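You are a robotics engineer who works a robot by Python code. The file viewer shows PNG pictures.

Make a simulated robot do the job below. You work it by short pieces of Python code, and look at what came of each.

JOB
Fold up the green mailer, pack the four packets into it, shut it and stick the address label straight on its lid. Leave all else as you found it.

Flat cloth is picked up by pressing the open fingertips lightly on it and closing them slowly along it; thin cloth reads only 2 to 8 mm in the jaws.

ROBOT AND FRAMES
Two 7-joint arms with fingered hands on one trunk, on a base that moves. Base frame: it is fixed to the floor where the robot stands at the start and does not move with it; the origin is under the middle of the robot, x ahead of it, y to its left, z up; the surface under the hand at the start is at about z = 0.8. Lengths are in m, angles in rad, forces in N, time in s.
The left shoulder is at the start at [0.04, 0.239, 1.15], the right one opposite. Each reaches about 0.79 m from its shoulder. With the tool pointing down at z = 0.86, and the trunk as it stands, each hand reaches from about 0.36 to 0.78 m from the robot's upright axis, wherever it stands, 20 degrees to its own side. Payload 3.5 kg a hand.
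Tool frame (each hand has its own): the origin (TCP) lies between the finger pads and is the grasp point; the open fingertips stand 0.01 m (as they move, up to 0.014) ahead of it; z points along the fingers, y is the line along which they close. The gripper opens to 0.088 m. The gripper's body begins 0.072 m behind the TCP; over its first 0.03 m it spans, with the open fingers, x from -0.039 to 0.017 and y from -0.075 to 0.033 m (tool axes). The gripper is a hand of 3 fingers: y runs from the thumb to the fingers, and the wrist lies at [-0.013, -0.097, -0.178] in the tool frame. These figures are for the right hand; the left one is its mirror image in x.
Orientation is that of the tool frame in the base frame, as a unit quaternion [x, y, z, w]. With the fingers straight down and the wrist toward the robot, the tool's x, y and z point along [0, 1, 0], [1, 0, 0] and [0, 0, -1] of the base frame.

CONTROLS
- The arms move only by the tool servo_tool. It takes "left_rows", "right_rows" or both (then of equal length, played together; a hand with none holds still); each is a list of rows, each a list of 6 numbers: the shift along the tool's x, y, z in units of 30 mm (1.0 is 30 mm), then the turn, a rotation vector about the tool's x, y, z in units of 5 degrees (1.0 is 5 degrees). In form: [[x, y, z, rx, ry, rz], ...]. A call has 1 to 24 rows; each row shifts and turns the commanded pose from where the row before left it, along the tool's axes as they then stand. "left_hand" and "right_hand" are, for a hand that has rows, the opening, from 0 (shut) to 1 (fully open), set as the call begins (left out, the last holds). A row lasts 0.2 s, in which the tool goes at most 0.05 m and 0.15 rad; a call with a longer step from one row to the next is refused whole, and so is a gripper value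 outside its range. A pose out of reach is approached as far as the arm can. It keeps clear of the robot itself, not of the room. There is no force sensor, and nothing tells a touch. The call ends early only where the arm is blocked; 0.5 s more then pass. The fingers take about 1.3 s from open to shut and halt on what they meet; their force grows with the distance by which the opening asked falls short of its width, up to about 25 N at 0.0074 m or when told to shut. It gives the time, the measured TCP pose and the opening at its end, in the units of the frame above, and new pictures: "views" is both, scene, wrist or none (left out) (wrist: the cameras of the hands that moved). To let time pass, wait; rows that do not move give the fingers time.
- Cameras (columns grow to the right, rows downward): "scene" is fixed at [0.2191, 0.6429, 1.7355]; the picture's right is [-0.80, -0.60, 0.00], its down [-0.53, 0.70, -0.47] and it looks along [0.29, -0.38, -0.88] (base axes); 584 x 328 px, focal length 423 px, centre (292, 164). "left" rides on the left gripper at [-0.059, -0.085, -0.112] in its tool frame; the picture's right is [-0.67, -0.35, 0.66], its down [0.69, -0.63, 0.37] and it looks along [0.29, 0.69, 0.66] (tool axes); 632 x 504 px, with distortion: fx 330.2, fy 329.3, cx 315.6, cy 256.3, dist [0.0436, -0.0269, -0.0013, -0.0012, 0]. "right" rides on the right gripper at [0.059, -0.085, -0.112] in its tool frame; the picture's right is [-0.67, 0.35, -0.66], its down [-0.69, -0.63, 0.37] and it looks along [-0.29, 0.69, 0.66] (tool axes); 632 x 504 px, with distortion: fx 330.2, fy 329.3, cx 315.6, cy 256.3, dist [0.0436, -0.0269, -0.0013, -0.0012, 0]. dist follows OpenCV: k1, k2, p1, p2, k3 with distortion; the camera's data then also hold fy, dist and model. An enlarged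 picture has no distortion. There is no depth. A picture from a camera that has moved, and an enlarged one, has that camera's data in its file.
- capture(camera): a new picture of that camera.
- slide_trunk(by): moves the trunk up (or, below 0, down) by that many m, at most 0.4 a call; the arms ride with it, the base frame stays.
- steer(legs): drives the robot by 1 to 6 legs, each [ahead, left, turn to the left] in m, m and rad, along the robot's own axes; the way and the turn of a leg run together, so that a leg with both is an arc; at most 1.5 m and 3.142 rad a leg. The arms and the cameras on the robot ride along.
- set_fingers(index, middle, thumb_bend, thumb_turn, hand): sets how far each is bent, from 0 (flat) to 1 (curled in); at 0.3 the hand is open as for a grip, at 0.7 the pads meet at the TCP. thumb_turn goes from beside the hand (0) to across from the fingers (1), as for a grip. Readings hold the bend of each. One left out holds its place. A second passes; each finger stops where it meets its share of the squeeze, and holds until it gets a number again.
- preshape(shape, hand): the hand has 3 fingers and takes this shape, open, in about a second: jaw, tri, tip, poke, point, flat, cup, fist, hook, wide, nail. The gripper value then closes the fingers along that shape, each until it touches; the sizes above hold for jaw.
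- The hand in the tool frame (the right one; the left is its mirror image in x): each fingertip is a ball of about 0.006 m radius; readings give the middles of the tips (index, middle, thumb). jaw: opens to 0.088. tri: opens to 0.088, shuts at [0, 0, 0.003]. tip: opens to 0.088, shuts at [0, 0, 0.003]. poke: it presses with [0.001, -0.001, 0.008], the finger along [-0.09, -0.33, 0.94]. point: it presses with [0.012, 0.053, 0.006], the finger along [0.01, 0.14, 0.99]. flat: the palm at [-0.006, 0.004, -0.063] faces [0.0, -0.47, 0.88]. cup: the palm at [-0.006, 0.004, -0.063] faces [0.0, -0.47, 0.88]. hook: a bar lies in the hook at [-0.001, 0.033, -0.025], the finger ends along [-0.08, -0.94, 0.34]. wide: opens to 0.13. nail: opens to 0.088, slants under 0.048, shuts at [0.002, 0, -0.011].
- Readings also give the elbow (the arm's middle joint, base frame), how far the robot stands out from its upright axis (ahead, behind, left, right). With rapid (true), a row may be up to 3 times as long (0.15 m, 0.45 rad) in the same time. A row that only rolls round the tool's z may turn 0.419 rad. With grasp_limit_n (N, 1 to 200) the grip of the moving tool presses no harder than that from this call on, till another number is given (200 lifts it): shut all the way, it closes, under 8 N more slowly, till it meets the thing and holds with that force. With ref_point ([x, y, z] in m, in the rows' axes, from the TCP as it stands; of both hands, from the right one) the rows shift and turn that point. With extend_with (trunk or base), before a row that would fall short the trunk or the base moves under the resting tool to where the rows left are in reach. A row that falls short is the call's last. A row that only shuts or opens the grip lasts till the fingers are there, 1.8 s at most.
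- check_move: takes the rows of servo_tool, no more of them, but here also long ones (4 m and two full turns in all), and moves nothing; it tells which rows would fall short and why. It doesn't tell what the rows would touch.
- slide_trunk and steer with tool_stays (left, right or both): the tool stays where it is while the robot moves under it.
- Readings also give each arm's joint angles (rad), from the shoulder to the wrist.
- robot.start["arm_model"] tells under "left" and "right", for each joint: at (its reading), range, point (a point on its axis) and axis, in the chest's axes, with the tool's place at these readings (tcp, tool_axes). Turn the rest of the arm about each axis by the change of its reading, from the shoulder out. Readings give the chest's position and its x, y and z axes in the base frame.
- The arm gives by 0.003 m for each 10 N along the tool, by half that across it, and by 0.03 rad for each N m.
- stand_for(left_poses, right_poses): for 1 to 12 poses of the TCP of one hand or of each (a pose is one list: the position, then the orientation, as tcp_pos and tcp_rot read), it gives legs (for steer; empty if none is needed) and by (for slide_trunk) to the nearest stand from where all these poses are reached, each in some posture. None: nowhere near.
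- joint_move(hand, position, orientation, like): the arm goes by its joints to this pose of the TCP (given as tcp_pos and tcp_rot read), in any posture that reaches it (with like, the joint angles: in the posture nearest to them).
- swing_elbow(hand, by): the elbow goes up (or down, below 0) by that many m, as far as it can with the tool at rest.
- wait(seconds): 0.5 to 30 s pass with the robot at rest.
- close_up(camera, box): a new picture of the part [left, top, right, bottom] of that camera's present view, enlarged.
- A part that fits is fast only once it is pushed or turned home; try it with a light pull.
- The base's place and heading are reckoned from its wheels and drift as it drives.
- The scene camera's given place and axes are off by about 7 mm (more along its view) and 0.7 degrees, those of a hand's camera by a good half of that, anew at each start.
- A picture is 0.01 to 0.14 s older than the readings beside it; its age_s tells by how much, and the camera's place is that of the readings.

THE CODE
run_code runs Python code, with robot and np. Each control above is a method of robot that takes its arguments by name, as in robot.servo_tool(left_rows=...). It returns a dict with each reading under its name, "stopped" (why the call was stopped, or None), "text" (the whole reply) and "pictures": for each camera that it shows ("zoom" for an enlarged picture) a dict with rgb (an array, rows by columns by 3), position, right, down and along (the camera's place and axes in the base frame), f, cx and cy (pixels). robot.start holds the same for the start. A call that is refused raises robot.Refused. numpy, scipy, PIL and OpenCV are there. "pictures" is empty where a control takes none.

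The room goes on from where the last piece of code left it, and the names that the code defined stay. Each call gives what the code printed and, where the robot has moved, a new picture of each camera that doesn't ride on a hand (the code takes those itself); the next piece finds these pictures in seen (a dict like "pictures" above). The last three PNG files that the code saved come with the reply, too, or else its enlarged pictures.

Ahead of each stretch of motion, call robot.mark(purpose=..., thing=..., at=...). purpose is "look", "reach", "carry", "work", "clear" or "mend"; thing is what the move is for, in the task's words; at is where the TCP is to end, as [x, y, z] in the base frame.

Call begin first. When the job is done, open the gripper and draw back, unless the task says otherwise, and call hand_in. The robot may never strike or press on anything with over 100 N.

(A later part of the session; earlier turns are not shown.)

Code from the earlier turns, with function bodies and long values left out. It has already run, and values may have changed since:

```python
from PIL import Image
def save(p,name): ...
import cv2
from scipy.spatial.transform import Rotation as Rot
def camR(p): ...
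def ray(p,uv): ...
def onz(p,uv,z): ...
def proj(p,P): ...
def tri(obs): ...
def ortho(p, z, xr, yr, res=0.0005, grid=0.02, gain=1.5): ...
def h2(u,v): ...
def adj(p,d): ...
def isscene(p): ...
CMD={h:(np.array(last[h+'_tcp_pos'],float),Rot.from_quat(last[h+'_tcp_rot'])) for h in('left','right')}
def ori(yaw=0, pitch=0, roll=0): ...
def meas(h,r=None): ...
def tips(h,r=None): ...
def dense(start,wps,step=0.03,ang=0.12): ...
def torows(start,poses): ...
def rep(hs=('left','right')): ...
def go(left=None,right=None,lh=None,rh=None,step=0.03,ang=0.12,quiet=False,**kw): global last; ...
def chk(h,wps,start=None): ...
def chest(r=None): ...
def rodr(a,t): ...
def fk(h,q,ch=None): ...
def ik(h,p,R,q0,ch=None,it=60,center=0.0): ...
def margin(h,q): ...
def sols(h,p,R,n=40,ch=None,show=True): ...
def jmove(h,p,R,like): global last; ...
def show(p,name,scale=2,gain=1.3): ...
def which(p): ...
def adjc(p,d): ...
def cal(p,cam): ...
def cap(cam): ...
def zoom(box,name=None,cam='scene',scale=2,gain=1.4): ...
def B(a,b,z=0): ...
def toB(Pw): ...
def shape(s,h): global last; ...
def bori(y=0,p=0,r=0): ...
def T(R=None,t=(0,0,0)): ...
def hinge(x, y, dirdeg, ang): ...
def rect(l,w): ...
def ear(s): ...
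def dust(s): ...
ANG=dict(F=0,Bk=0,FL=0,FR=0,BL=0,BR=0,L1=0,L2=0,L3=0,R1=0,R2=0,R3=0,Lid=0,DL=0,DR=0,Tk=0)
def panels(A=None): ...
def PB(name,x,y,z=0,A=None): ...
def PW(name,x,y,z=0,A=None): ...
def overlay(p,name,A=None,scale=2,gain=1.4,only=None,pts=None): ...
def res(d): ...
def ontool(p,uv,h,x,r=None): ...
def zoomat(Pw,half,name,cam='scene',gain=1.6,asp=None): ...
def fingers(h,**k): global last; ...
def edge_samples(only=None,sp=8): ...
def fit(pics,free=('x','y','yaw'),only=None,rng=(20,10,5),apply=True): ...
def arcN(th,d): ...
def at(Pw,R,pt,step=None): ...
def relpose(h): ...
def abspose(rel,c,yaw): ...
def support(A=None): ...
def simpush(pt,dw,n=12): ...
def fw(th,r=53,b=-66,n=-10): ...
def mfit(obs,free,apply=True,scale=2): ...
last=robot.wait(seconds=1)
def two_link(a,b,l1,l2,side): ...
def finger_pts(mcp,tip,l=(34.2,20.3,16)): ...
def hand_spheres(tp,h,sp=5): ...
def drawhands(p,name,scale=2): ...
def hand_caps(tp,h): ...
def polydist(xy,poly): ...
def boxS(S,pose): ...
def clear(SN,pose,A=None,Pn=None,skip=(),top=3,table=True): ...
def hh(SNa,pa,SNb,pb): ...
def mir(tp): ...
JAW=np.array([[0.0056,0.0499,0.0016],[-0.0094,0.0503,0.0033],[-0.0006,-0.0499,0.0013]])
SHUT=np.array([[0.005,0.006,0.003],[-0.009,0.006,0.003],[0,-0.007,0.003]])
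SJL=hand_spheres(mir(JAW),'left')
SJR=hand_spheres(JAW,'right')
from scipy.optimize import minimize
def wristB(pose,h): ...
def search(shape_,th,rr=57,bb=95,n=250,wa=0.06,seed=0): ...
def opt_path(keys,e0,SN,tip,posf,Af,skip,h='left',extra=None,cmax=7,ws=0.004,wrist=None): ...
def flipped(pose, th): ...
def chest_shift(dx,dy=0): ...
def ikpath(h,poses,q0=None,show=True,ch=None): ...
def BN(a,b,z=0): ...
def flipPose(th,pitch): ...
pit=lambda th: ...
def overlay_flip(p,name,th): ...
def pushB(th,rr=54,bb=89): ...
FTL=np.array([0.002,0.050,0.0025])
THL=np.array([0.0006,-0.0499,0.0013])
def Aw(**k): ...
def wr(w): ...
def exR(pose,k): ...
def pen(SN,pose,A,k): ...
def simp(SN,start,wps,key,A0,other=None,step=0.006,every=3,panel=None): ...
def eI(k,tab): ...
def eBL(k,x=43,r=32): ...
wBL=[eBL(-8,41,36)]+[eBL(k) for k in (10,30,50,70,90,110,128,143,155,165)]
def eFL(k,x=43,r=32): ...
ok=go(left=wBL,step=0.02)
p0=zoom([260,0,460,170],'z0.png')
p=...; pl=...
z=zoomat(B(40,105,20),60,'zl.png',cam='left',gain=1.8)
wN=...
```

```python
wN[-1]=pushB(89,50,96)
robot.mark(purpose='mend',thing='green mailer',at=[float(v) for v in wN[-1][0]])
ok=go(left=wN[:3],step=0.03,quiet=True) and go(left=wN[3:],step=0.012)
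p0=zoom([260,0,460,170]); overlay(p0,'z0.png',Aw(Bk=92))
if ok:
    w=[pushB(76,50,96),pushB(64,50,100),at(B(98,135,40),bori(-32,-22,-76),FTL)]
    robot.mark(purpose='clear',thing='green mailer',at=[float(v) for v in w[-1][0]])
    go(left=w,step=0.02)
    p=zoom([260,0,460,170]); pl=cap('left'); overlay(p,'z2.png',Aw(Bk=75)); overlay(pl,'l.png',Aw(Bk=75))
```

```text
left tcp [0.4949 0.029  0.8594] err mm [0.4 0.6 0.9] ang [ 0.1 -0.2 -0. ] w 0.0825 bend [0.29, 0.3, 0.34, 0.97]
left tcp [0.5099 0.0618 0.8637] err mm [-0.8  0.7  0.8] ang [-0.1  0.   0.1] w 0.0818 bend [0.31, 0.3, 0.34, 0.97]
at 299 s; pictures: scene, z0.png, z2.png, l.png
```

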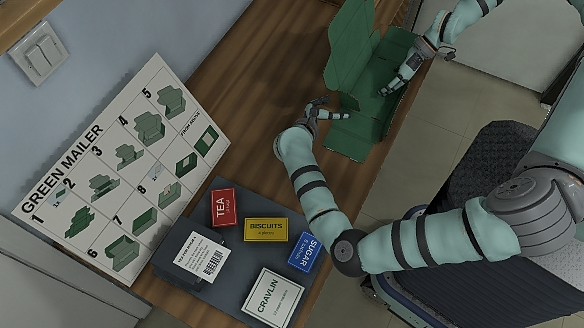

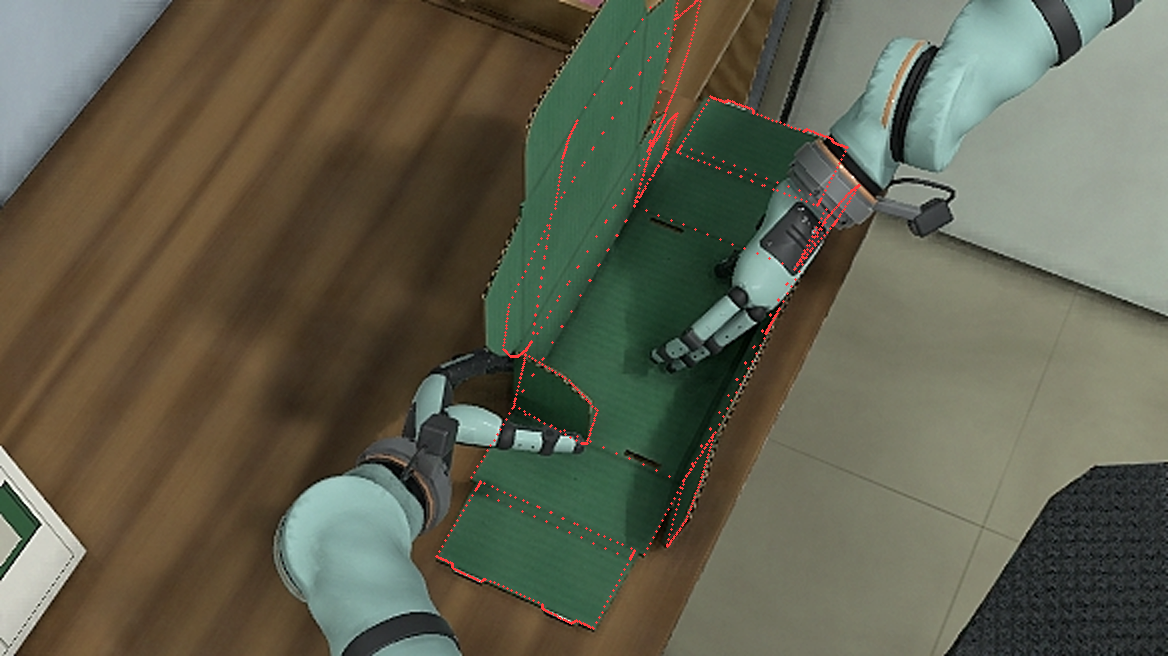

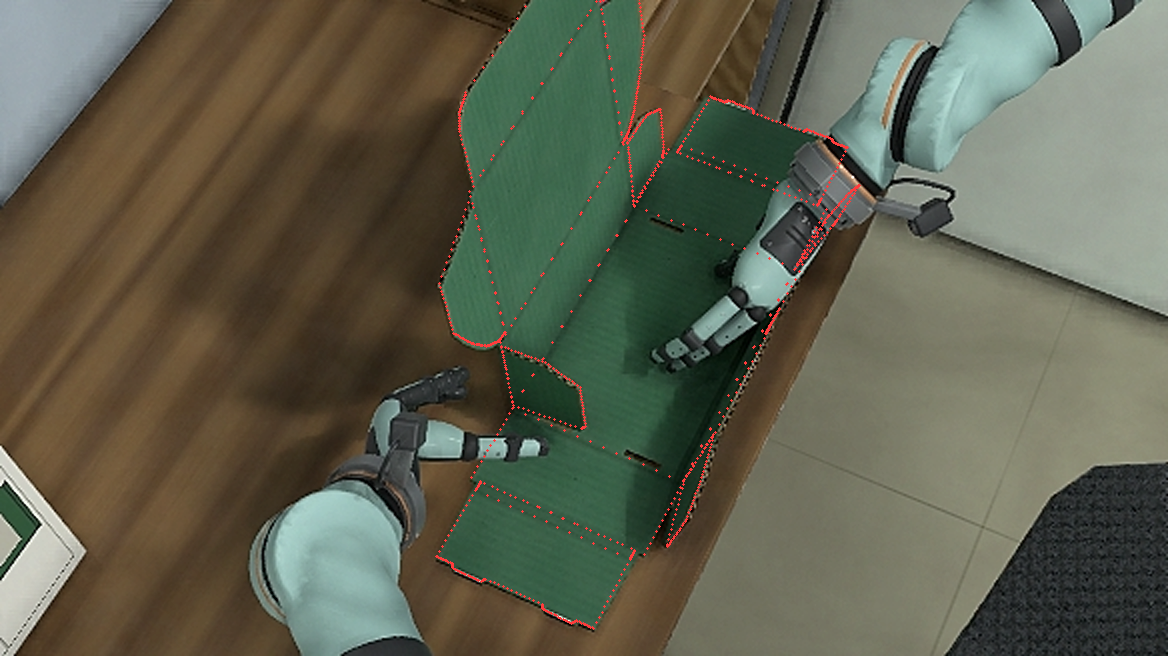

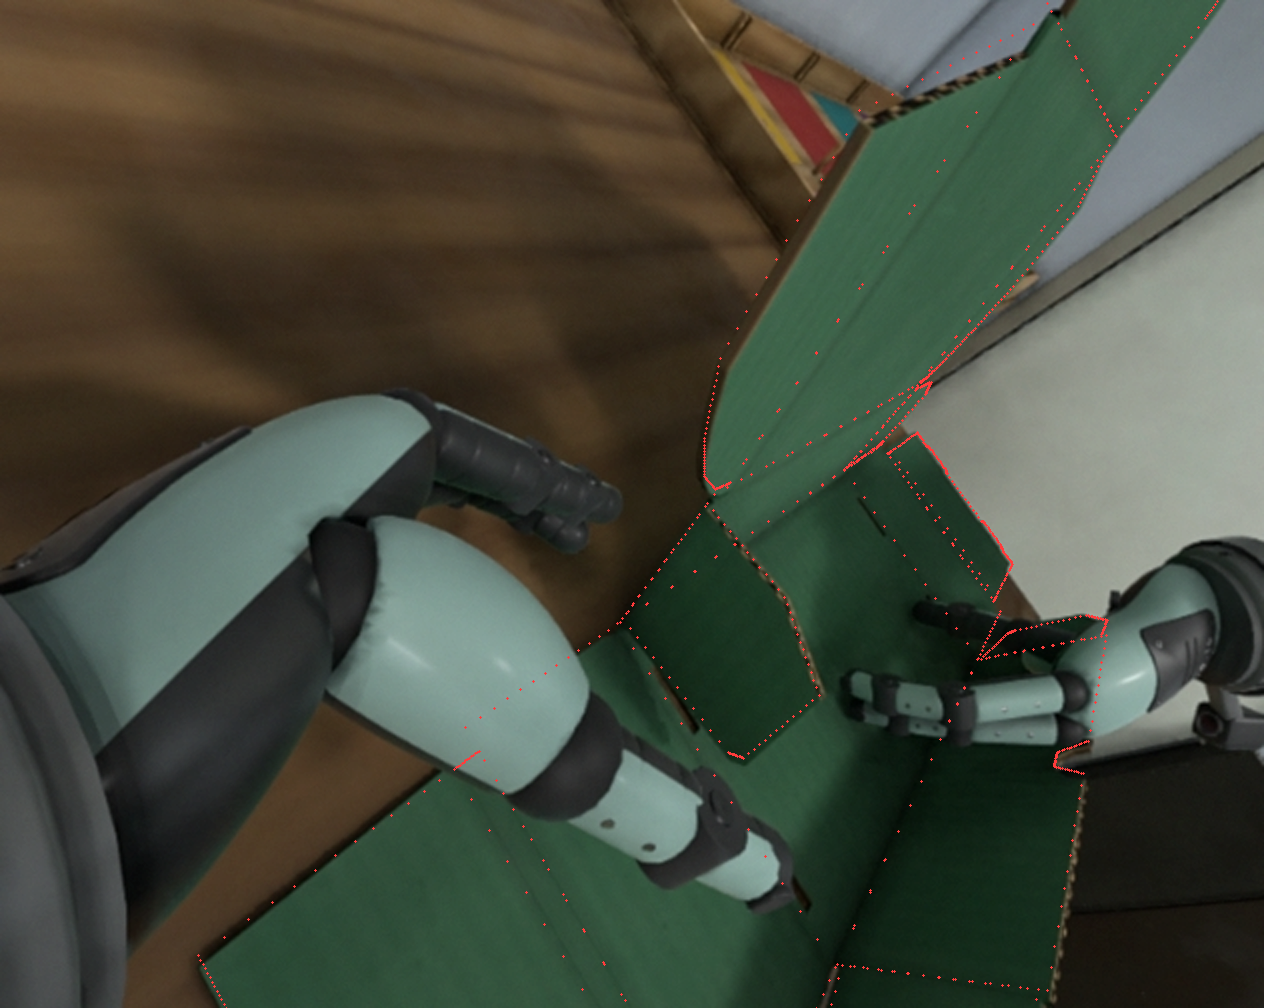

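```python
ANG['Bk']=75.3; ANG['Lid']=-2.5; ANG['BL']=84
tFL=[(-25,(6,22,-48)),(55,(2,30,-46)),(95,(-4,31,-44)),(130,(-8,25,-45)),(168,(-6,14,-47))]
wT=[at(B(-45,190,80),bori(-12,2,-60),THL),at(B(-100,180,52),bori(4,18,-50),THL)]
wFL=[eFL(-32,44,30)]+[eFL(k,45,29) for k in (-5,15,35,55,75,95,112,128,143,155,163)]
simp(SJL,CMD['left'],wT+wFL,'FL',ANG,other=(SJR,meas('right')),every=4)
ikpath('left',wT+wFL[::2]);
```

```text
0 FL -10 gap 97 th2 [ 59.  67. 102.] (21.2, 'idx3', 'DL') (144.5, 'mid3', 'mid3') 
4 FL -10 gap 75 th2 [66. 72. 78.] (18.7, 'idx3', 'DL') (148.1, 'mid3', 'mid3') 
8 FL -10 gap 57 th2 [72. 75. 56.] (31.1, 'idx3', 'DL') (154.3, 'idx3', 'mid2') 
12 FL -10 gap 38 th2 [75. 73. 33.] (52.2, 'idx3', 'DL') (156.4, 'idx3', 'mid2') 
16 FL -10 gap 19 th2 [75. 65.  9.] (57.8, 'th2', 'L1') (154.8, 'th2', 'idx1') 
20 FL -10 gap 15 th2 [ 75.  56. -13.] (47.7, 'th2', 'table') (156.0, 'th2', 'idx1') 
24 FL -10 gap 8 th2 [ 62.  49. -17.] (34.3, 'th2', 'table') (137.2, 'th2', 'idx1') 
28 FL -10 gap 7 th1 [ 58.  51. -19.] (20.9, 'th2', 'table') (116.5, 'idx3', 'mid2') 
32 FL 1 gap 0 th1 [ 59.  44. -13.] (22.5, 'th2', 'table') (122.9, 'th2', 'idx2') 
36 FL 23 gap 0 th2 [ 44.  29. -11.] (22.4, 'th2', 'L1') (117.5, 'th2', 'idx2') 
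40 FL 50 gap 1 th2 [ 44.  29. -11.] (25.1, 'th2', 'L1') (106.6, 'th2', 'idx2') 
44 FL 76 gap 0 th2 [ 45.  29. -10.] (18.4, 'mid3', 'BL') (90.7, 'th2', 'idx2') 
48 FL 96 gap 0 th2 [ 45.  29. -10.] (11.4, 'mid3', 'BL') (76.0, 'th2', 'idx2') 
52 FL 119 gap 1 th2 [ 44.  29. -11.] (11.8, 'mid3', 'Lid') (58.4, 'th2', 'idx2') 
56 FL 144 gap 0 th2 [ 45.  29. -10.] (11.0, 'mid1', 'BL') (40.2, 'th2', 'idx2') 
60 FL 164 gap 0 th2 [ 45.  29. -10.] (9.8, 'mid1', 'BL') (32.3, 'th2', 'idx2') 
worst (9.8, 'mid1', 'BL', 60)
  q [ 0.44  0.88 -0.65  2.05  1.02 -0.53  1.33] e 0.000 m 0.46 elb [0.17 0.45 0.96]
  q [-0.03  0.47 -0.53  2.33  0.16 -0.81  1.46] e 0.000 m 0.19 elb [0.03 0.36 0.87]
  q [-0.06  0.28 -0.61  2.21 -0.12 -0.74  1.41] e 0.000 m 0.30 elb [0.01 0.31 0.85]
  q [ 0.03  0.35 -0.56  2.16 -0.07 -0.68  1.39] e 0.000 m 0.35 elb [0.04 0.33 0.86]
  q [ 0.12  0.34 -0.56  2.08 -0.09 -0.63  1.37] e 0.000 m 0.43 elb [0.08 0.32 0.86]
  q [ 0.26  0.35 -0.61  2.   -0.02 -0.63  1.35] e 0.000 m 0.52 elb [0.12 0.32 0.86]
  q [ 0.36  0.36 -0.67  1.94  0.14 -0.7   1.36] e 0.000 m 0.57 elb [0.15 0.32 0.87]
  q [ 0.38  0.31 -0.68  1.93  0.25 -0.83  1.42] e 0.000 m 0.58 elb [0.15 0.3  0.87]
at 299 s; pictures: none, as the robot has not moved
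```

```python
robot.mark(purpose='reach',thing='green mailer',at=[float(v) for v in wFL[0][0]])
ok=go(left=wT+wFL[:1],step=0.035,quiet=True)
robot.mark(purpose='work',thing='green mailer',at=[float(v) for v in wFL[-1][0]])
ok=ok and go(left=wFL[1:],step=0.02)
if ok:
    w=[eFL(138,45,29),eFL(112,45,29),eFL(88,45,30),at(B(-34,160,50),bori(-4,18,-50),THL)]
    robot.mark(purpose='clear',thing='green mailer',at=[float(v) for v in w[-1][0]])
    go(left=w,step=0.025)
    ANG['FL']=85
    p=zoom([260,0,460,170]); pl=cap('left'); overlay(p,'z2.png'); overlay(pl,'l.png'); pr=cap('right'); overlay(pr,'r.png')
```

```text
left tcp [ 0.4646 -0.0424  0.8489] err mm [-0.9  1.4  0.6] ang [-0.1 -0.2  0.1] w 0.0791 bend [0.31, 0.3, 0.38, 0.99]
left tcp [0.4644 0.0511 0.8688] err mm [0.2 0.3 0.3] ang [-0.2  0.2  0.1] w 0.0858 bend [0.31, 0.3, 0.27, 0.97]
at 312 s; pictures: scene, z2.png, l.png, r.png
```

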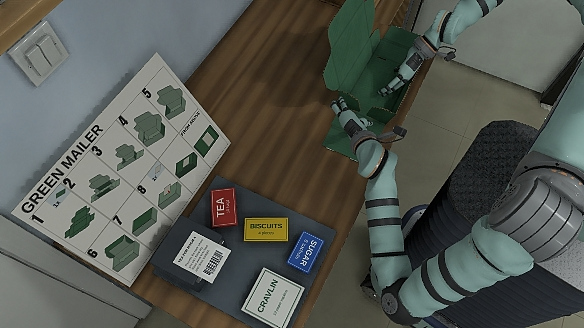

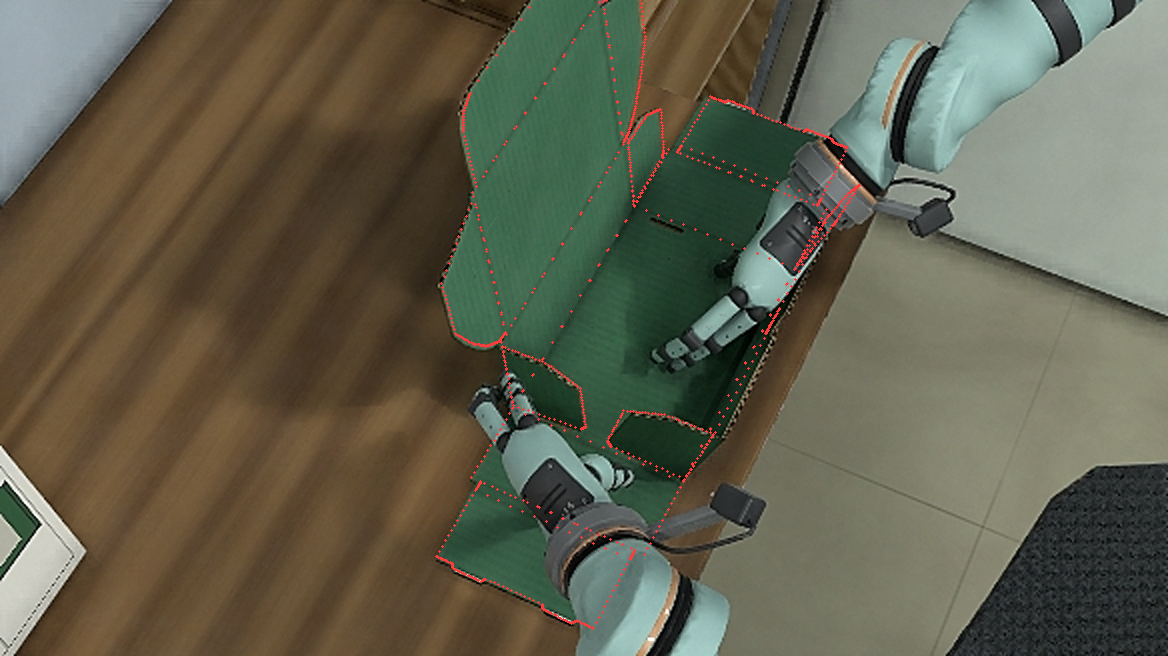

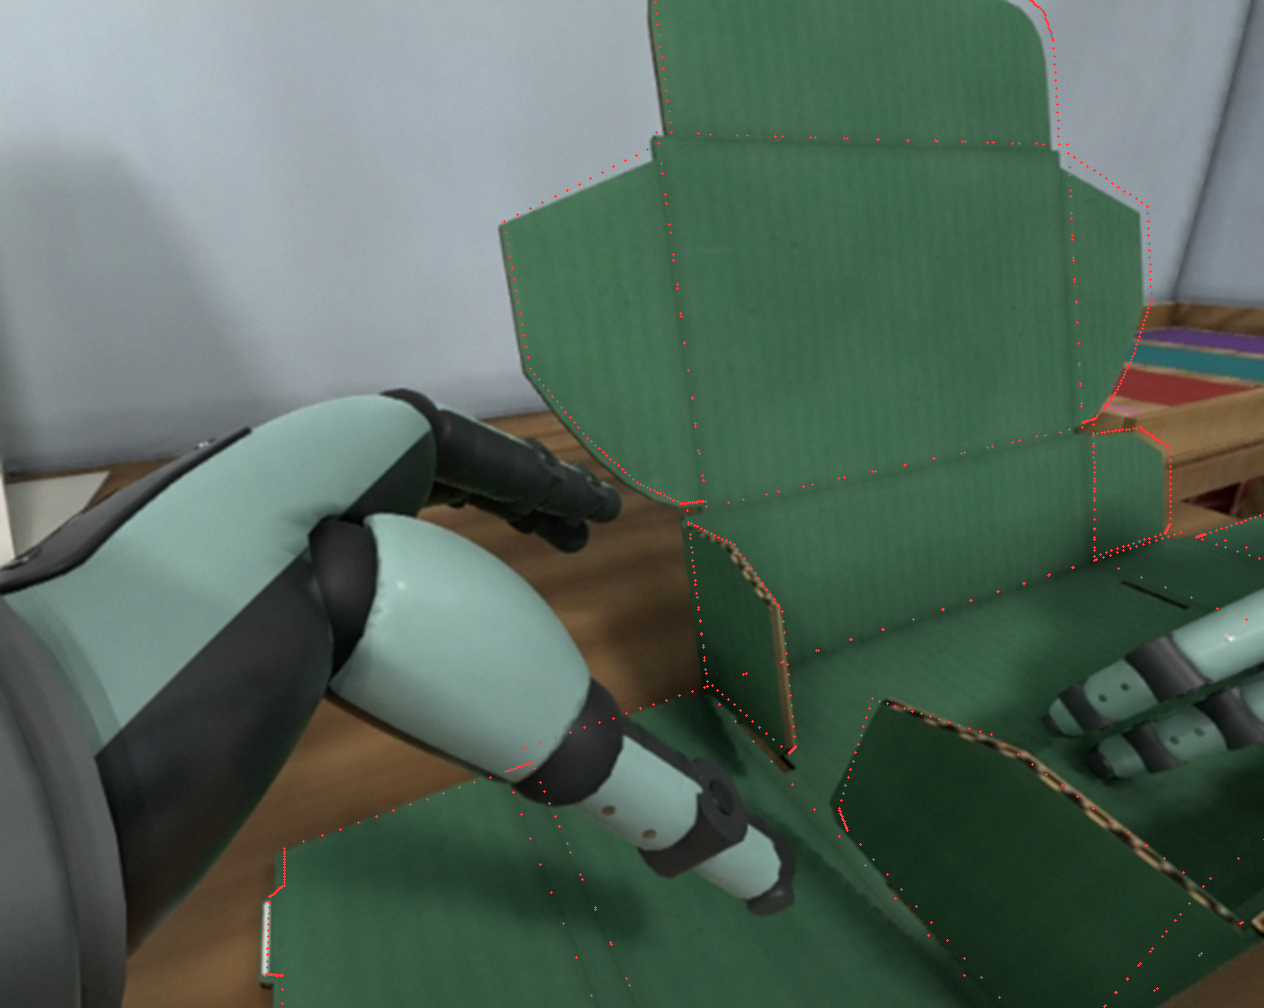

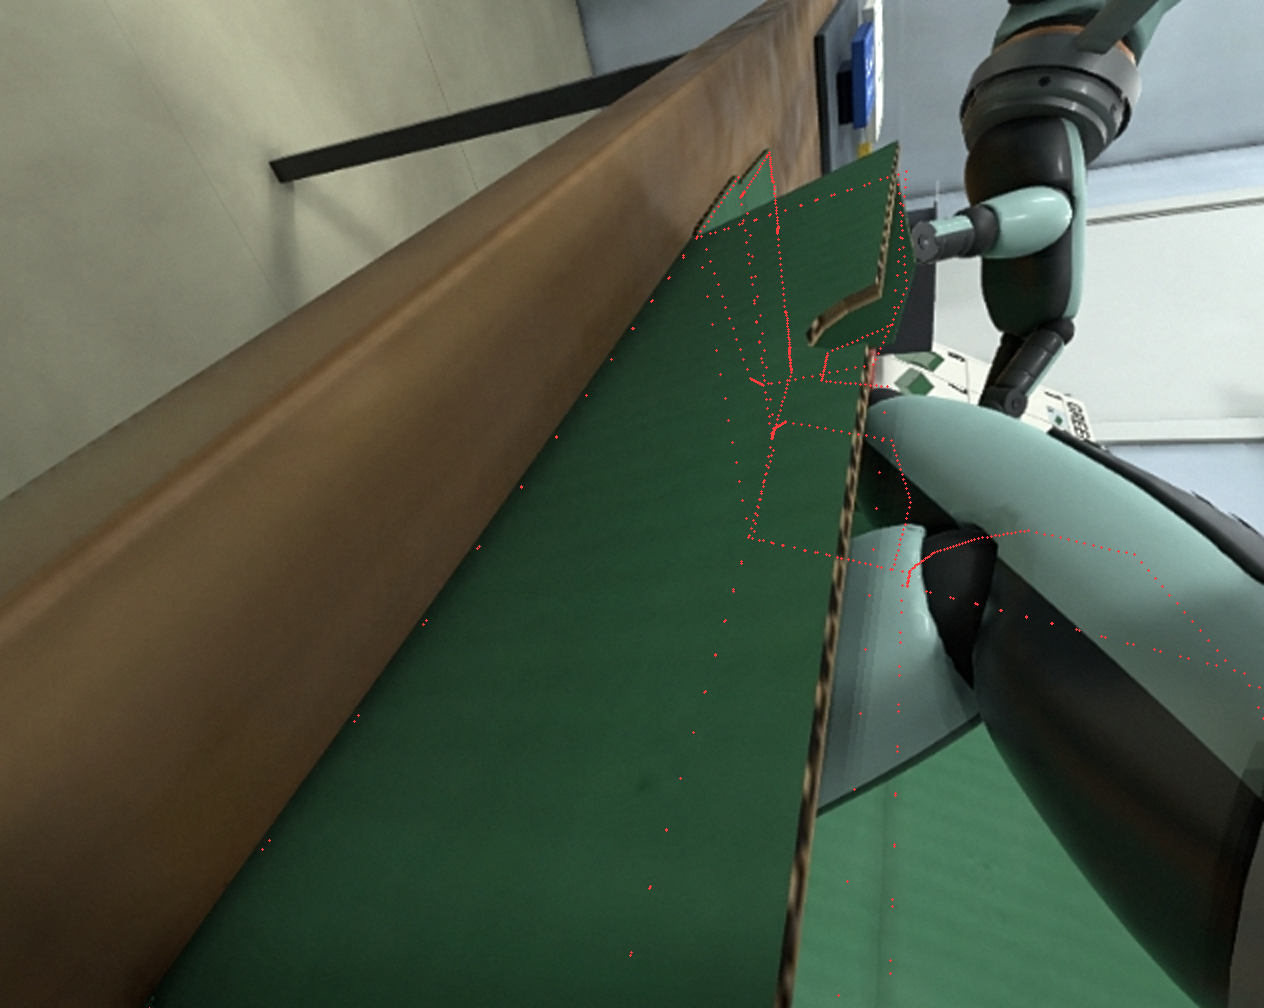

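```python
mfit([(pl,'FL',(59.7,45.4,-2.5),(880,706)),(pl,'FL',(59.7,6.1,-2.5),(832,803)),(pl,'FL',(0,61.5,-1.2),(1242,925)),(p,'FL',(59.7,45.4,-1),(627,411)),(p,'F',(63.7,-108.3,-1),(721,436)),(pr,'F',(63.7,-108.3,-2.5),(896,142))],['F','FL'])
def jawtips(o,h):
    # tips of the jaw shape at opening o
    T=SHUT+(JAW-SHUT)*o; T=T.copy(); T[:,2]+=0.004*4*o*(1-o)*0.75
    return T*np.array([-1,1,1]) if h=='left' else T
_SJ={}
def SJ(o,h):
    k=(round(o,2),h)
    if k not in _SJ: _SJ[k]=hand_spheres(jawtips(k[0],h),h)
    return _SJ[k]
def chain(x):
    t=np.radians(np.cumsum(x)); L=np.array([67.4,8.3,63.8]); P=np.r_[[[109.6,0]],np.array([109.6,0])+np.cumsum(L[:,None]*np.c_[np.cos(t),np.sin(t)],0)]
    return P,t
def flapd(x,Q,rad,sg=1):
    P,t=chain(x); q=np.c_[sg*Q[:,1],Q[:,2]]; D=[]
    for i,hw in enumerate((65.5,58.2,58.2)):
        e=np.array([np.cos(t[i]),np.sin(t[i])]); nn=np.array([e[1],-e[0]]); Ln=np.linalg.norm(P[i+1]-P[i]); s=(q-P[i])@e; n=(q-P[i])@nn-0.5
        ds=np.maximum(np.maximum(-s,s-Ln),0); da=np.maximum(np.abs(Q[:,0])-hw,0)
        D.append(np.sqrt(ds**2+da**2+n**2)-1.3-rad)
    return np.array(D)
def simflap(h,start,wps,x0,o0=1.0,ops=None,step=0.004,every=5,other=None,A0=None,draw=None):
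    sg=1 if h=='left' else -1; K='L' if h=='left' else 'R'; x=np.array(x0,float); pk=x.copy(); cur=start; oc=o0; i=0; frames=[]
    for j,w in enumerate(wps):
        P=dense(cur,[w[:2]],step,0.05); on=ops[j] if ops else oc
        for m,pose in enumerate(P):
            o=oc+(on-oc)*(m+1)/len(P); SN=SJ(o,h); Q,_=boxS(SN[0],pose); rad=SN[0][:,3]; kk=np.array([1.13,1,1])
            def E(y):
                ref=0.56*pk; e=np.where(y>pk,0.5*(pk-ref)**2+0.22*(y**2-pk**2),0.5*(y-ref)**2)
                return (kk*(e+7*np.abs(y-x)*0.3)).sum()+4*max(0,y[0]-90)**2+300*(np.minimum(flapd(y,Q,rad,sg),0)**2).sum()+50*min(0,y[0])**2+0.5*(y[1]-y[2])**2*0.02
            x=minimize(E,x,method='Nelder-Mead',options=dict(xatol=0.2,fatol=0.5,initial_simplex=x+np.r_[np.zeros((1,3)),1.5*np.eye(3)])).x; pk=np.maximum(pk,x); i+=1
        D=flapd(x,Q,rad,sg); A=dict(A0 or ANG); A.update({K+'1':x[0],K+'2':x[1],K+'3':x[2]})
        con=sorted(set((str(SN[1][b]),int(a)+1) for a,b in zip(*np.where(D<0.7))))
        print(j,'o %.2f'%o,x.round(),'phi',round(x[1]+x[2]),'min %.1f'%D.min(),con,clear(SN,pose,A,skip=[('',K+'1'),('',K+'2'),('',K+'3')],top=2),hh(SN,pose,*other) if other else '')
        frames.append((x.copy(),Q,rad,SN[1])); cur=w[:2]; oc=on
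    if draw:
        n=len(frames); W=6; H=(n+W-1)//W; im=np.full((H*260,W*260,3),255,np.uint8)
        for f,(xx,Q,rad,N) in enumerate(frames):
            sub=np.full((260,260,3),255,np.uint8); T=lambda b,z:(int(b-15),int(240-z))
            for q,r,nm in zip(Q,rad,N): cv2.circle(sub,T(sg*q[1],q[2]),int(r),(200,60,60) if nm.startswith('th') else (60,60,200) if nm[:3] in('idx','mid') else (170,170,170),1)
            P,_=chain(xx); P=np.r_[[[0,0]],P]
            for a,b in zip(P[:-1],P[1:]): cv2.line(sub,T(*a),T(*b),(0,130,0),2)
            cv2.putText(sub,str(f),(5,20),0,0.6,(0,0,0),1); im[(f//W)*260:(f//W+1)*260,(f%W)*260:(f%W+1)*260]=sub
        Image.fromarray(im).save(draw)
    return x
def thL(a,b,z,e,o=1.0): return at(B(a,b,z),bori(*e),jawtips(o,'left')[2])
wU=[thL(-35,225,6,(20,10,-58)),thL(-38,200,8,(16,8,-58)),thL(-42,175,13,(8,4,-58)),thL(-45,155,27,(2,0,-58)),thL(-45,138,38,(0,0,-58)),thL(-45,121,42,(0,0,-58))]
Rr=bori(0,0,-58)
def rollpose(t,a,b,z): return at(B(a,b,z),Rr*Rot.from_euler('z',t,degrees=True),THL)
print(toB(rollpose(90,0,120,40)[0]+rollpose(90,0,120,40)[1].apply(FTL)))
wR=[rollpose(t,-45+45*t/90*0.9,120,42) for t in (20,45,70,90)]
def pin(pitch,o,z=40,b=120.5,a=-3): return thL(a,b,z,(-90,pitch,0),o)
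S2=[(48,0.9,40),(38,0.78,40),(28,0.66,40),(19,0.54,40),(12,0.42,38),(6,0.3,35),(2,0.18,33),(0,0.09,32)]
wC=[pin(a,o,z) for a,o,z in S2]
pR=at(B(*PB('F',45,35,-1.3,dict(F=89))),bori(0,2,0),[0,0,0])
x=simflap('left',wU[0],wU[1:]+wR+wC,[9,0,0],ops=[1]*9+[s[1] for s in S2],other=(SJ(0.03,'right'),pR),A0=Aw(F=89),draw='sim.png')
```

```text
{'F': 77.4, 'FL': 83.8} res mm 1.3
[  1.4     66.0434 124.0841]
0 o 1.00 [15.  8.  6.] phi 14 min -0.0 [('thb', 3)] [(3.7, 'th2', 'table'), (78.1, 'th2', 'FL')] (199.0, 'cam', 'cam')
1 o 1.00 [22. 10.  8.] phi 18 min -0.0 [('idx3', 2), ('idx3', 3)] [(8.5, 'mid3', 'table'), (53.6, 'th2', 'FL')] (187.2, 'cam', 'cam')
2 o 1.00 [43.  7.  6.] phi 14 min -0.0 [('idx3', 1)] [(15.5, 'mid3', 'table'), (34.1, 'th2', 'FL')] (172.9, 'th2', 'idx3')
3 o 1.00 [69.  7.  6.] phi 12 min -0.1 [('idx3', 1)] [(15.0, 'idx3', 'BL'), (17.1, 'th2', 'FL')] (154.8, 'th2', 'idx2')
4 o 1.00 [90.  6.  6.] phi 12 min -0.1 [('idx3', 1)] [(-2.0, 'idx3', 'BL'), (0.2, 'th2', 'FL')] (137.5, 'th2', 'idx2')
5 o 1.00 [102.  22.   5.] phi 28 min -0.2 [('idx3', 2), ('idx3', 3), ('mid3', 1)] [(-3.3, 'mid3', 'BL'), (-1.7, 'th2', 'FL')] (137.0, 'th2', 'idx2')
6 o 1.00 [88. 37. 27.] phi 63 min -0.1 [('mid3', 3), ('th2', 1)] [(-3.0, 'th2', 'FL'), (31.6, 'th2', 'BL')] (127.3, 'idx3', 'idx1')
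7 o 1.00 [88. 31. 22.] phi 53 min -0.1 [('th2', 1)] [(-4.2, 'th2', 'FL'), (20.8, 'th2', 'BL')] (105.3, 'idx3', 'palm')
8 o 1.00 [88. 30. 21.] phi 51 min -0.1 [('th2', 1)] [(-3.7, 'th2', 'FL'), (12.2, 'th2', 'BL')] (90.9, 'idx3', 'palm')
9 o 0.90 [87. 38. 29.] phi 67 min -0.0 [('mid3', 3), ('th2', 1)] [(-2.2, 'th2', 'FL'), (10.3, 'th2', 'BL')] (84.7, 'idx3', 'idx1')
10 o 0.78 [87. 48. 36.] phi 84 min -0.1 [('mid3', 3), ('th2', 1)] [(-2.2, 'th2', 'FL'), (10.3, 'th2', 'BL')] (80.5, 'idx3', 'idx1')
11 o 0.66 [87. 56. 47.] phi 102 min -0.1 [('idx3', 3), ('mid3', 3), ('th2', 1)] [(-2.2, 'th2', 'FL'), (10.3, 'th2', 'BL')] (80.7, 'idx3', 'idx1')
12 o 0.54 [87. 63. 57.] phi 120 min -0.1 [('idx3', 3), ('mid3', 3), ('th2', 1)] [(-2.2, 'th2', 'FL'), (10.3, 'th2', 'BL')] (82.8, 'idx2', 'idx1')
13 o 0.42 [87. 72. 66.] phi 138 min -0.1 [('idx3', 3), ('mid3', 3), ('th2', 1)] [(-2.2, 'th2', 'FL'), (9.8, 'th2', 'BL')] (87.6, 'idx2', 'idx1')
14 o 0.30 [87. 83. 74.] phi 157 min -0.1 [('idx3', 3), ('mid3', 3), ('th2', 1)] [(-2.3, 'th2', 'FL'), (9.1, 'th2', 'BL')] (90.2, 'idx1', 'idx1')
15 o 0.18 [87. 91. 83.] phi 174 min -0.2 [('idx3', 3), ('mid3', 3), ('th2', 1)] [(-2.3, 'th2', 'FL'), (8.6, 'th2', 'BL')] (95.4, 'idx1', 'idx1')
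16 o 0.09 [86. 95. 92.] phi 187 min -0.2 [('idx3', 3), ('mid3', 3), ('th2', 1)] [(-2.3, 'th2', 'FL'), (8.3, 'th2', 'BL')] (100.3, 'idx1', 'idx1')
at 312 s; pictures: sim.png
```

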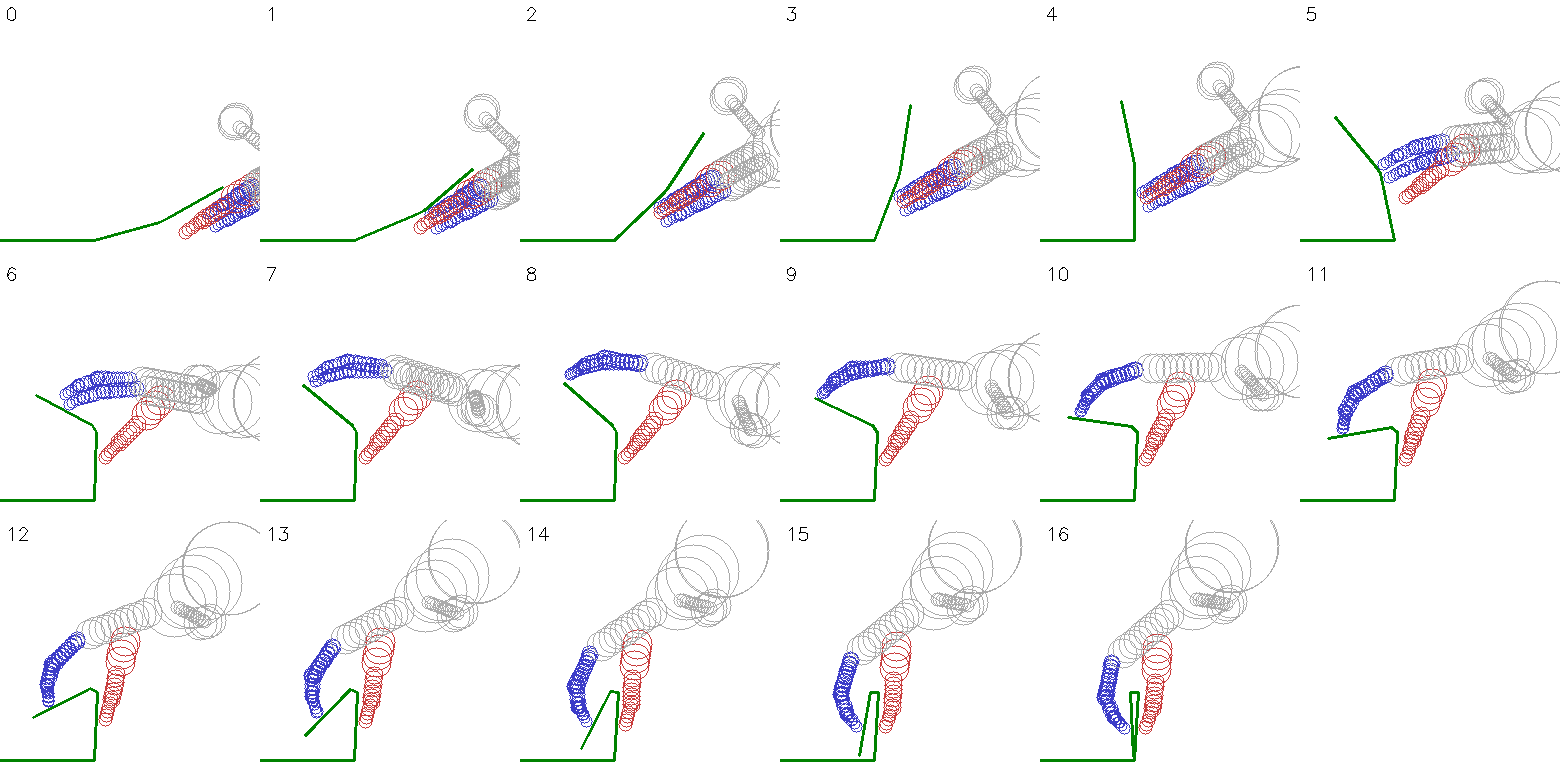

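```python
def ftL(a,b,z,R,o=1.0):
    T=jawtips(o,'left'); return at(B(a,b,z),R,(T[0]+T[1])/2)
def rr(t,tilt): return bori(0,0,-tilt)*Rot.from_euler('z',t,degrees=True)
wR=[ftL(38,122,72,rr(22,57)),ftL(22,117,98,rr(48,55)),ftL(8,106,112,rr(72,52)),ftL(0,88,114,rr(90,50))]
S2=[(46,1.0,46,124),(38,0.8,42,121),(28,0.66,40,120.5),(19,0.54,40,120.5),(12,0.42,38,120.5),(6,0.3,35,120.5),(2,0.18,33,120.5)]
wC=[pin(a,o,z,b) for a,o,z,b in S2]
x=simflap('left',wU[0],wU[1:]+wR+wC,[9,0,0],ops=[1]*9+[s[1] for s in S2],other=(SJ(0.03,'right'),pR),A0=Aw(F=89),draw='sim.png')
wL0=[thL(-35,240,45,(10,14,-55)),thL(-35,276,22,(20,10,-58)),thL(-35,272,7,(20,10,-58))]
ikpath('left',wL0+wU+wR+wC)
gF=lambda th,r,pitch,b=-35,roll=0,dz=0:(B(*(PB('F',r,-b,-1.3,dict(F=th))+[0,0,dz])),bori(0,pitch,roll))
wRr=[(B(-17,-30,35),bori(85,0,-27)),(B(-35,-32,90),bori(50,6,-14)),(B(-86,-35,90),bori(0,13,0)),gF(77.4,44,13)]
P=dense(CMD['right'],wRr,0.012,0.1)
for i,pose in enumerate(P): print(i,clear(SJ(1 if i<4 else 0.5,'right'),pose,top=1),end='; ')
print(); ikpath('right',wRr);
```

```text
0 o 1.00 [15.  8.  6.] phi 14 min -0.0 [('thb', 3)] [(3.7, 'th2', 'table'), (78.1, 'th2', 'FL')] (199.0, 'cam', 'cam')
1 o 1.00 [22. 10.  8.] phi 18 min -0.0 [('idx3', 2), ('idx3', 3)] [(8.5, 'mid3', 'table'), (53.6, 'th2', 'FL')] (187.2, 'cam', 'cam')
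2 o 1.00 [43.  7.  6.] phi 14 min -0.0 [('idx3', 1)] [(15.5, 'mid3', 'table'), (34.1, 'th2', 'FL')] (172.9, 'th2', 'idx3')
3 o 1.00 [69.  7.  6.] phi 12 min -0.1 [('idx3', 1)] [(15.0, 'idx3', 'BL'), (17.1, 'th2', 'FL')] (154.8, 'th2', 'idx2')
4 o 1.00 [90.  6.  6.] phi 12 min -0.1 [('idx3', 1)] [(-2.0, 'idx3', 'BL'), (0.2, 'th2', 'FL')] (137.5, 'th2', 'idx2')
5 o 1.00 [87.  9.  6.] phi 15 min -0.0 [('idx3', 2), ('idx3', 3)] [(3.8, 'mid3', 'BL'), (22.9, 'th2', 'FL')] (153.9, 'idx3', 'idx1')
6 o 1.00 [80. 20. 15.] phi 35 min -0.1 [('idx3', 3), ('mid3', 3)] [(25.7, 'mid3', 'BL'), (34.2, 'th2', 'table')] (144.8, 'idx3', 'idx1')
7 o 1.00 [77. 27. 22.] phi 49 min -0.0 [('mid3', 3)] [(33.8, 'th2', 'table'), (41.9, 'th2', 'FL')] (130.3, 'idx3', 'palm')
8 o 1.00 [75. 35. 31.] phi 66 min -0.0 [('mid3', 3)] [(28.8, 'th2', 'FL'), (31.6, 'th2', 'BL')] (111.8, 'idx3', 'palm')
9 o 1.00 [83. 28. 26.] phi 54 min -0.1 [('mid2', 3), ('mid3', 3), ('th2', 1)] [(0.4, 'th2', 'FL'), (12.7, 'th2', 'BL')] (80.1, 'idx3', 'palm')
10 o 0.80 [87. 46. 36.] phi 82 min -0.0 [('mid3', 3), ('th2', 1)] [(-1.9, 'th2', 'FL'), (10.9, 'th2', 'BL')] (80.0, 'idx3', 'idx1')
11 o 0.66 [87. 57. 45.] phi 102 min -0.1 [('idx3', 3), ('mid3', 3), ('th2', 1)] [(-2.2, 'th2', 'FL'), (10.3, 'th2', 'BL')] (80.7, 'idx3', 'idx1')
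12 o 0.54 [87. 65. 55.] phi 120 min -0.1 [('idx3', 3), ('mid3', 3), ('th2', 1)] [(-2.2, 'th2', 'FL'), (10.3, 'th2', 'BL')] (82.8, 'idx2', 'idx1')
13 o 0.42 [87. 72. 66.] phi 138 min -0.1 [('idx3', 3), ('mid3', 3), ('th2', 1)] [(-2.2, 'th2', 'FL'), (9.8, 'th2', 'BL')] (87.6, 'idx2', 'idx1')
14 o 0.30 [87. 80. 77.] phi 157 min -0.1 [('idx3', 3), ('mid3', 3), ('th2', 1)] [(-2.3, 'th2', 'FL'), (9.1, 'th2', 'BL')] (90.2, 'idx1', 'idx1')
15 o 0.18 [87. 88. 86.] phi 174 min -0.2 [('idx3', 3), ('mid3', 3), ('th2', 1)] [(-2.3, 'th2', 'FL'), (8.6, 'th2', 'BL')] (95.4, 'idx1', 'idx1')
  q [ 0.03  0.63 -0.37  2.17  0.32 -0.63  1.54] e 0.000 m 0.34 elb [0.05 0.41 0.89]
  q [-0.11  0.54 -0.27  2.14  0.25 -0.56  1.57] e 0.000 m 0.37 elb [0.01 0.39 0.88]
  q [-0.11  0.51 -0.28  2.09  0.22 -0.52  1.54] e 0.000 m 0.42 elb [0.01 0.38 0.88]
  q [-0.07  0.36 -0.33  2.08  0.14 -0.6   1.52] e 0.000 m 0.44 elb [0.02 0.34 0.86]
  q [-0.01  0.37 -0.39  2.06  0.21 -0.64  1.52] e 0.000 m 0.45 elb [0.04 0.34 0.86]
  q [ 0.12  0.46 -0.47  2.02  0.4  -0.69  1.52] e 0.000 m 0.49 elb [0.08 0.36 0.87]
  q [ 0.24  0.51 -0.53  2.01  0.58 -0.76  1.53] e 0.000 m 0.51 elb [0.11 0.37 0.88]
  q [ 0.28  0.48 -0.55  2.01  0.61 -0.81  1.53] e 0.000 m 0.51 elb [0.13 0.36 0.88]
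  q [ 0.3   0.43 -0.55  1.99  0.58 -0.85  1.54] e 0.000 m 0.52 elb [0.13 0.34 0.87]
  q [ 0.33  0.63 -0.66  2.01  0.56 -0.46  1.23] e 0.000 m 0.50 elb [0.14 0.39 0.9 ]
  q [ 0.54  0.86 -0.9   1.93  0.49  0.02  0.91] e 0.000 m 0.58 elb [0.19 0.44 0.96]
  q [ 0.82  0.96 -1.18  1.81  0.28  0.37  0.76] e 0.000 m 0.70 elb [0.24 0.44 1.01]
  q [ 1.    0.92 -1.33  1.67  0.07  0.59  0.69] e 0.000 m 0.84 elb [0.28 0.42 1.04]
  q [ 1.09  0.86 -1.37  1.69  0.09  0.44  0.79] e 0.000 m 0.82 elb [0.3  0.4  1.05]
  q [ 1.22  0.87 -1.5   1.71  0.09  0.33  0.91] e 0.000 m 0.80 elb [0.32 0.39 1.07]
  q [ 1.42  0.86 -1.69  1.74  0.11  0.21  1.08] e 0.000 m 0.78 elb [0.34 0.38 1.12]
  q [ 1.62  0.8  -1.89  1.74  0.14  0.15  1.22] e 0.000 m 0.68 elb [0.35 0.35 1.16]
  q [ 1.76  0.73 -2.04  1.73  0.17  0.12  1.31] e 0.000 m 0.53 elb [0.36 0.32 1.19]
  q [ 1.87  0.65 -2.16  1.72  0.2   0.13  1.39] e 0.000 m 0.41 elb [0.37 0.29 1.22]
  q [ 1.94  0.6  -2.23  1.7   0.2   0.14  1.45] e 0.000 m 0.33 elb [0.37 0.27 1.23]
0 [(2.7, 'idx3', 'base')]; 1 [(13.9, 'idx3', 'base')]; 2 [(25.0, 'idx3', 'base')]; 3 [(28.0, 'thb', 'F')]; 4 [(31.9, 'th1', 'F')]; 5 [(30.8, 'th1', 'F')]; 6 [(29.4, 'th1', 'F')]; 7 [(29.6, 'th2', 'F')]; 8 [(27.4, 'th2', 'F')]; 9 [(26.8, 'th2', 'F')]; 10 [(20.5, 'th2', 'F')]; 11 [(15.2, 'th2', 'F')]; 12 [(11.6, 'th2', 'F')]; 13 [(10.4, 'th2', 'F')]; 14 [(11.4, 'th2', 'F')]; 15 [(14.1, 'th2', 'F')]; 16 [(18.1, 'th2', 'F')]; 17 [(22.7, 'th2', 'F')]; 18 [(27.6, 'th2', 'F')]; 19 [(22.2, 'th2', 'F')]; 20 [(19.4, 'th2', 'F')]; 21 [(19.3, 'th2', 'F')]; 22 [(17.8, 'th1', 'F')]; 23 [(16.9, 'th1', 'F')]; 
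  q [ 1.19  1.19 -1.46  2.02  1.29 -0.47 -0.44] e 0.000 m 0.49 elb [ 0.27 -0.47  1.12]
  q [ 1.03  1.24 -1.13  2.25  1.02 -0.91  0.64] e 0.000 m 0.26 elb [ 0.24 -0.48  1.11]
  q [ 0.27  0.54 -0.46  2.51  0.7  -1.93  1.27] e 0.000 m 0.00 elb [ 0.12 -0.38  0.88]
  q [ 0.21  0.58 -0.53  2.39  0.51 -1.67  1.21] e 0.000 m 0.12 elb [ 0.11 -0.39  0.89]
at 312 s; pictures: sim.png
```

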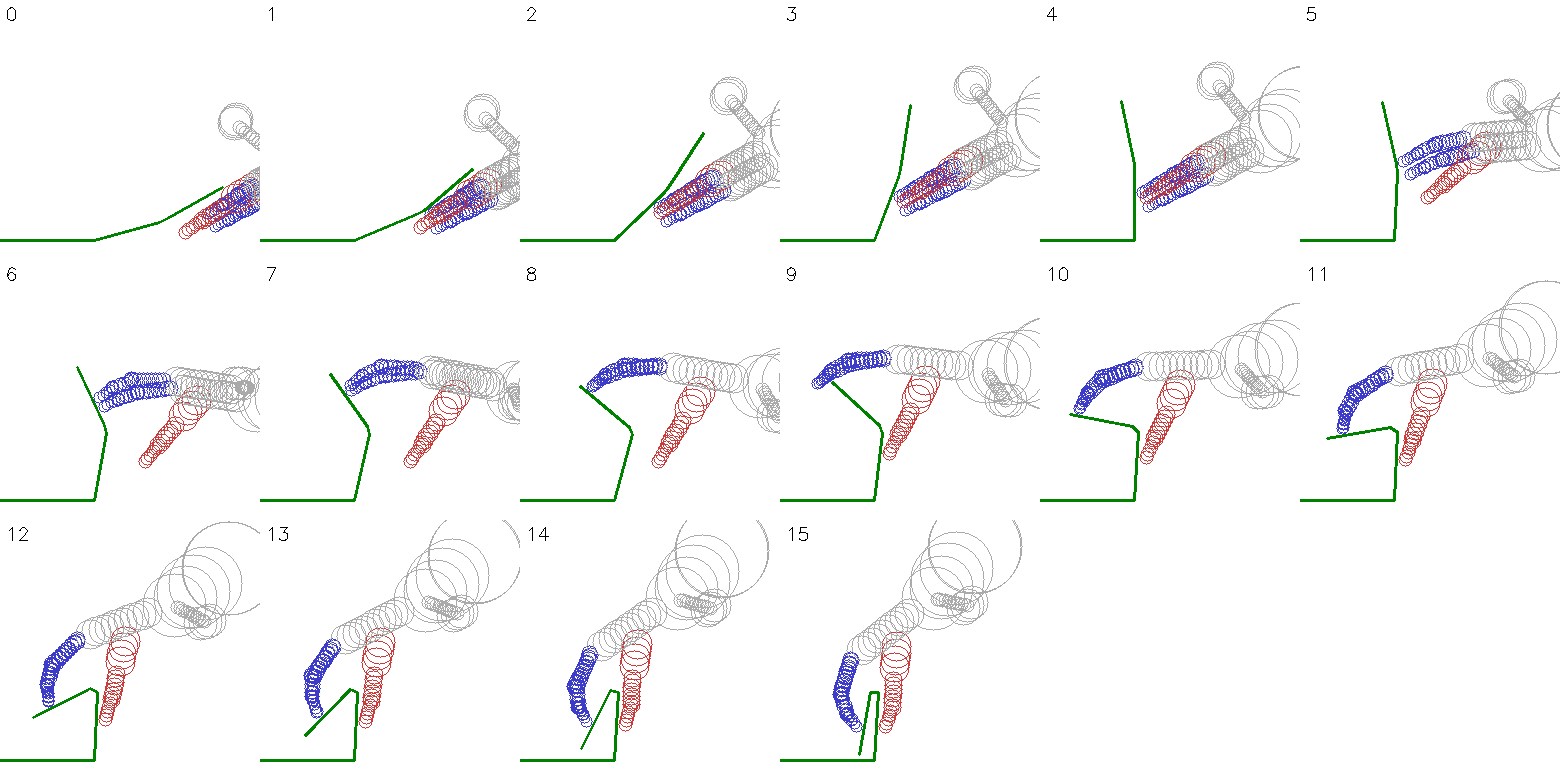

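```python
wRr=[(B(-17,-30,35),bori(85,0,-27)),(B(-35,-32,86),bori(50,0,-14)),(B(-74,-35,84),bori(4,2,0)),gF(77.4,44,9)]
ikpath('right',wRr)
P=dense(CMD['right'],wRr,0.012,0.1); print(min(clear(SJ(1 if i<4 else 0.55,'right'),pose,top=1)[0] for i,pose in enumerate(P) if i>0))
r=chk('right',dense(CMD['right'],wRr)); 
if 'fall short' not in r['text'] or 'no row' in r['text'].lower() or True: pass
r=chk('left',dense(CMD['left'],wL0))
```

```text
q [ 1.19  1.19 -1.46  2.02  1.29 -0.47 -0.44] e 0.000 m 0.49 elb [ 0.27 -0.47  1.12]
  q [ 1.13  1.2  -1.21  2.23  1.13 -1.02  0.65] e 0.000 m 0.29 elb [ 0.26 -0.47  1.11]
  q [ 0.98  1.13 -1.1   2.42  1.04 -1.62  1.81] e 0.000 m 0.09 elb [ 0.25 -0.47  1.08]
  q [ 0.8   1.05 -1.14  2.4   0.69 -1.64  1.9 ] e 0.000 m 0.11 elb [ 0.23 -0.46  1.03]
(9.5, 'th2', 'F')
every row is in reach
right fingertips at the last pose, as now bent (base frame): [[0.449, -0.141, 0.849], [0.455, -0.154, 0.85], [0.355, -0.16, 0.836]]
every row is in reach
left fingertips at the last pose, as now bent (base frame): [[0.486, 0.199, 0.83], [0.486, 0.208, 0.819], [0.399, 0.157, 0.81]]
at 315 s; pictures: scene
```

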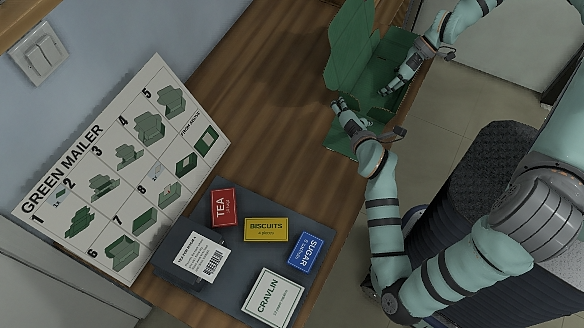

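```python
robot.mark(purpose='reach',thing='green mailer',at=[float(v) for v in wRr[-1][0]])
ok=go(right=wRr[:1],left=[thL(-35,190,50,(2,16,-52))],step=0.02,quiet=True)
ok=ok and go(right=wRr[1:],left=wL0,rh=0.55,step=0.025)
print(last['right_joint angles'],last['left_joint angles'])
p=zoom([260,0,460,170]); pl=cap('left'); overlay(p,'z2.png'); overlay(pl,'l.png'); pr=cap('right'); overlay(pr,'r.png')
print(toB(tips('left')),toB(tips('right')))
```

```text
left tcp [0.4394 0.1825 0.8197] err mm [-3.2  1.3  1.1] ang [ 0.1 -0.1  0.1] w 0.0858 bend [0.31, 0.3, 0.27, 0.97]
right tcp [ 0.4054 -0.1495  0.8439] err mm [ 1.5  3.  -0.6] ang [-0.   0.2  0.2] w 0.0481 bend [0.48, 0.48, 0.49, 1.0]
[0.881, 1.079, -1.227, 2.412, 0.693, -1.632, 1.965] [-0.126, 0.525, -0.286, 2.126, 0.185, -0.529, 1.587]
[[ 53.8585 301.9689  29.3496]
 [ 54.8996 310.5947  18.0792]
 [-38.9023 273.5314   8.1527]] [[ -44.5847  -27.1434   43.8826]
 [ -44.6297  -41.4436   43.8702]
 [-104.5794  -31.6711   35.4198]]
at 321 s; pictures: scene, z2.png, l.png, r.png
```

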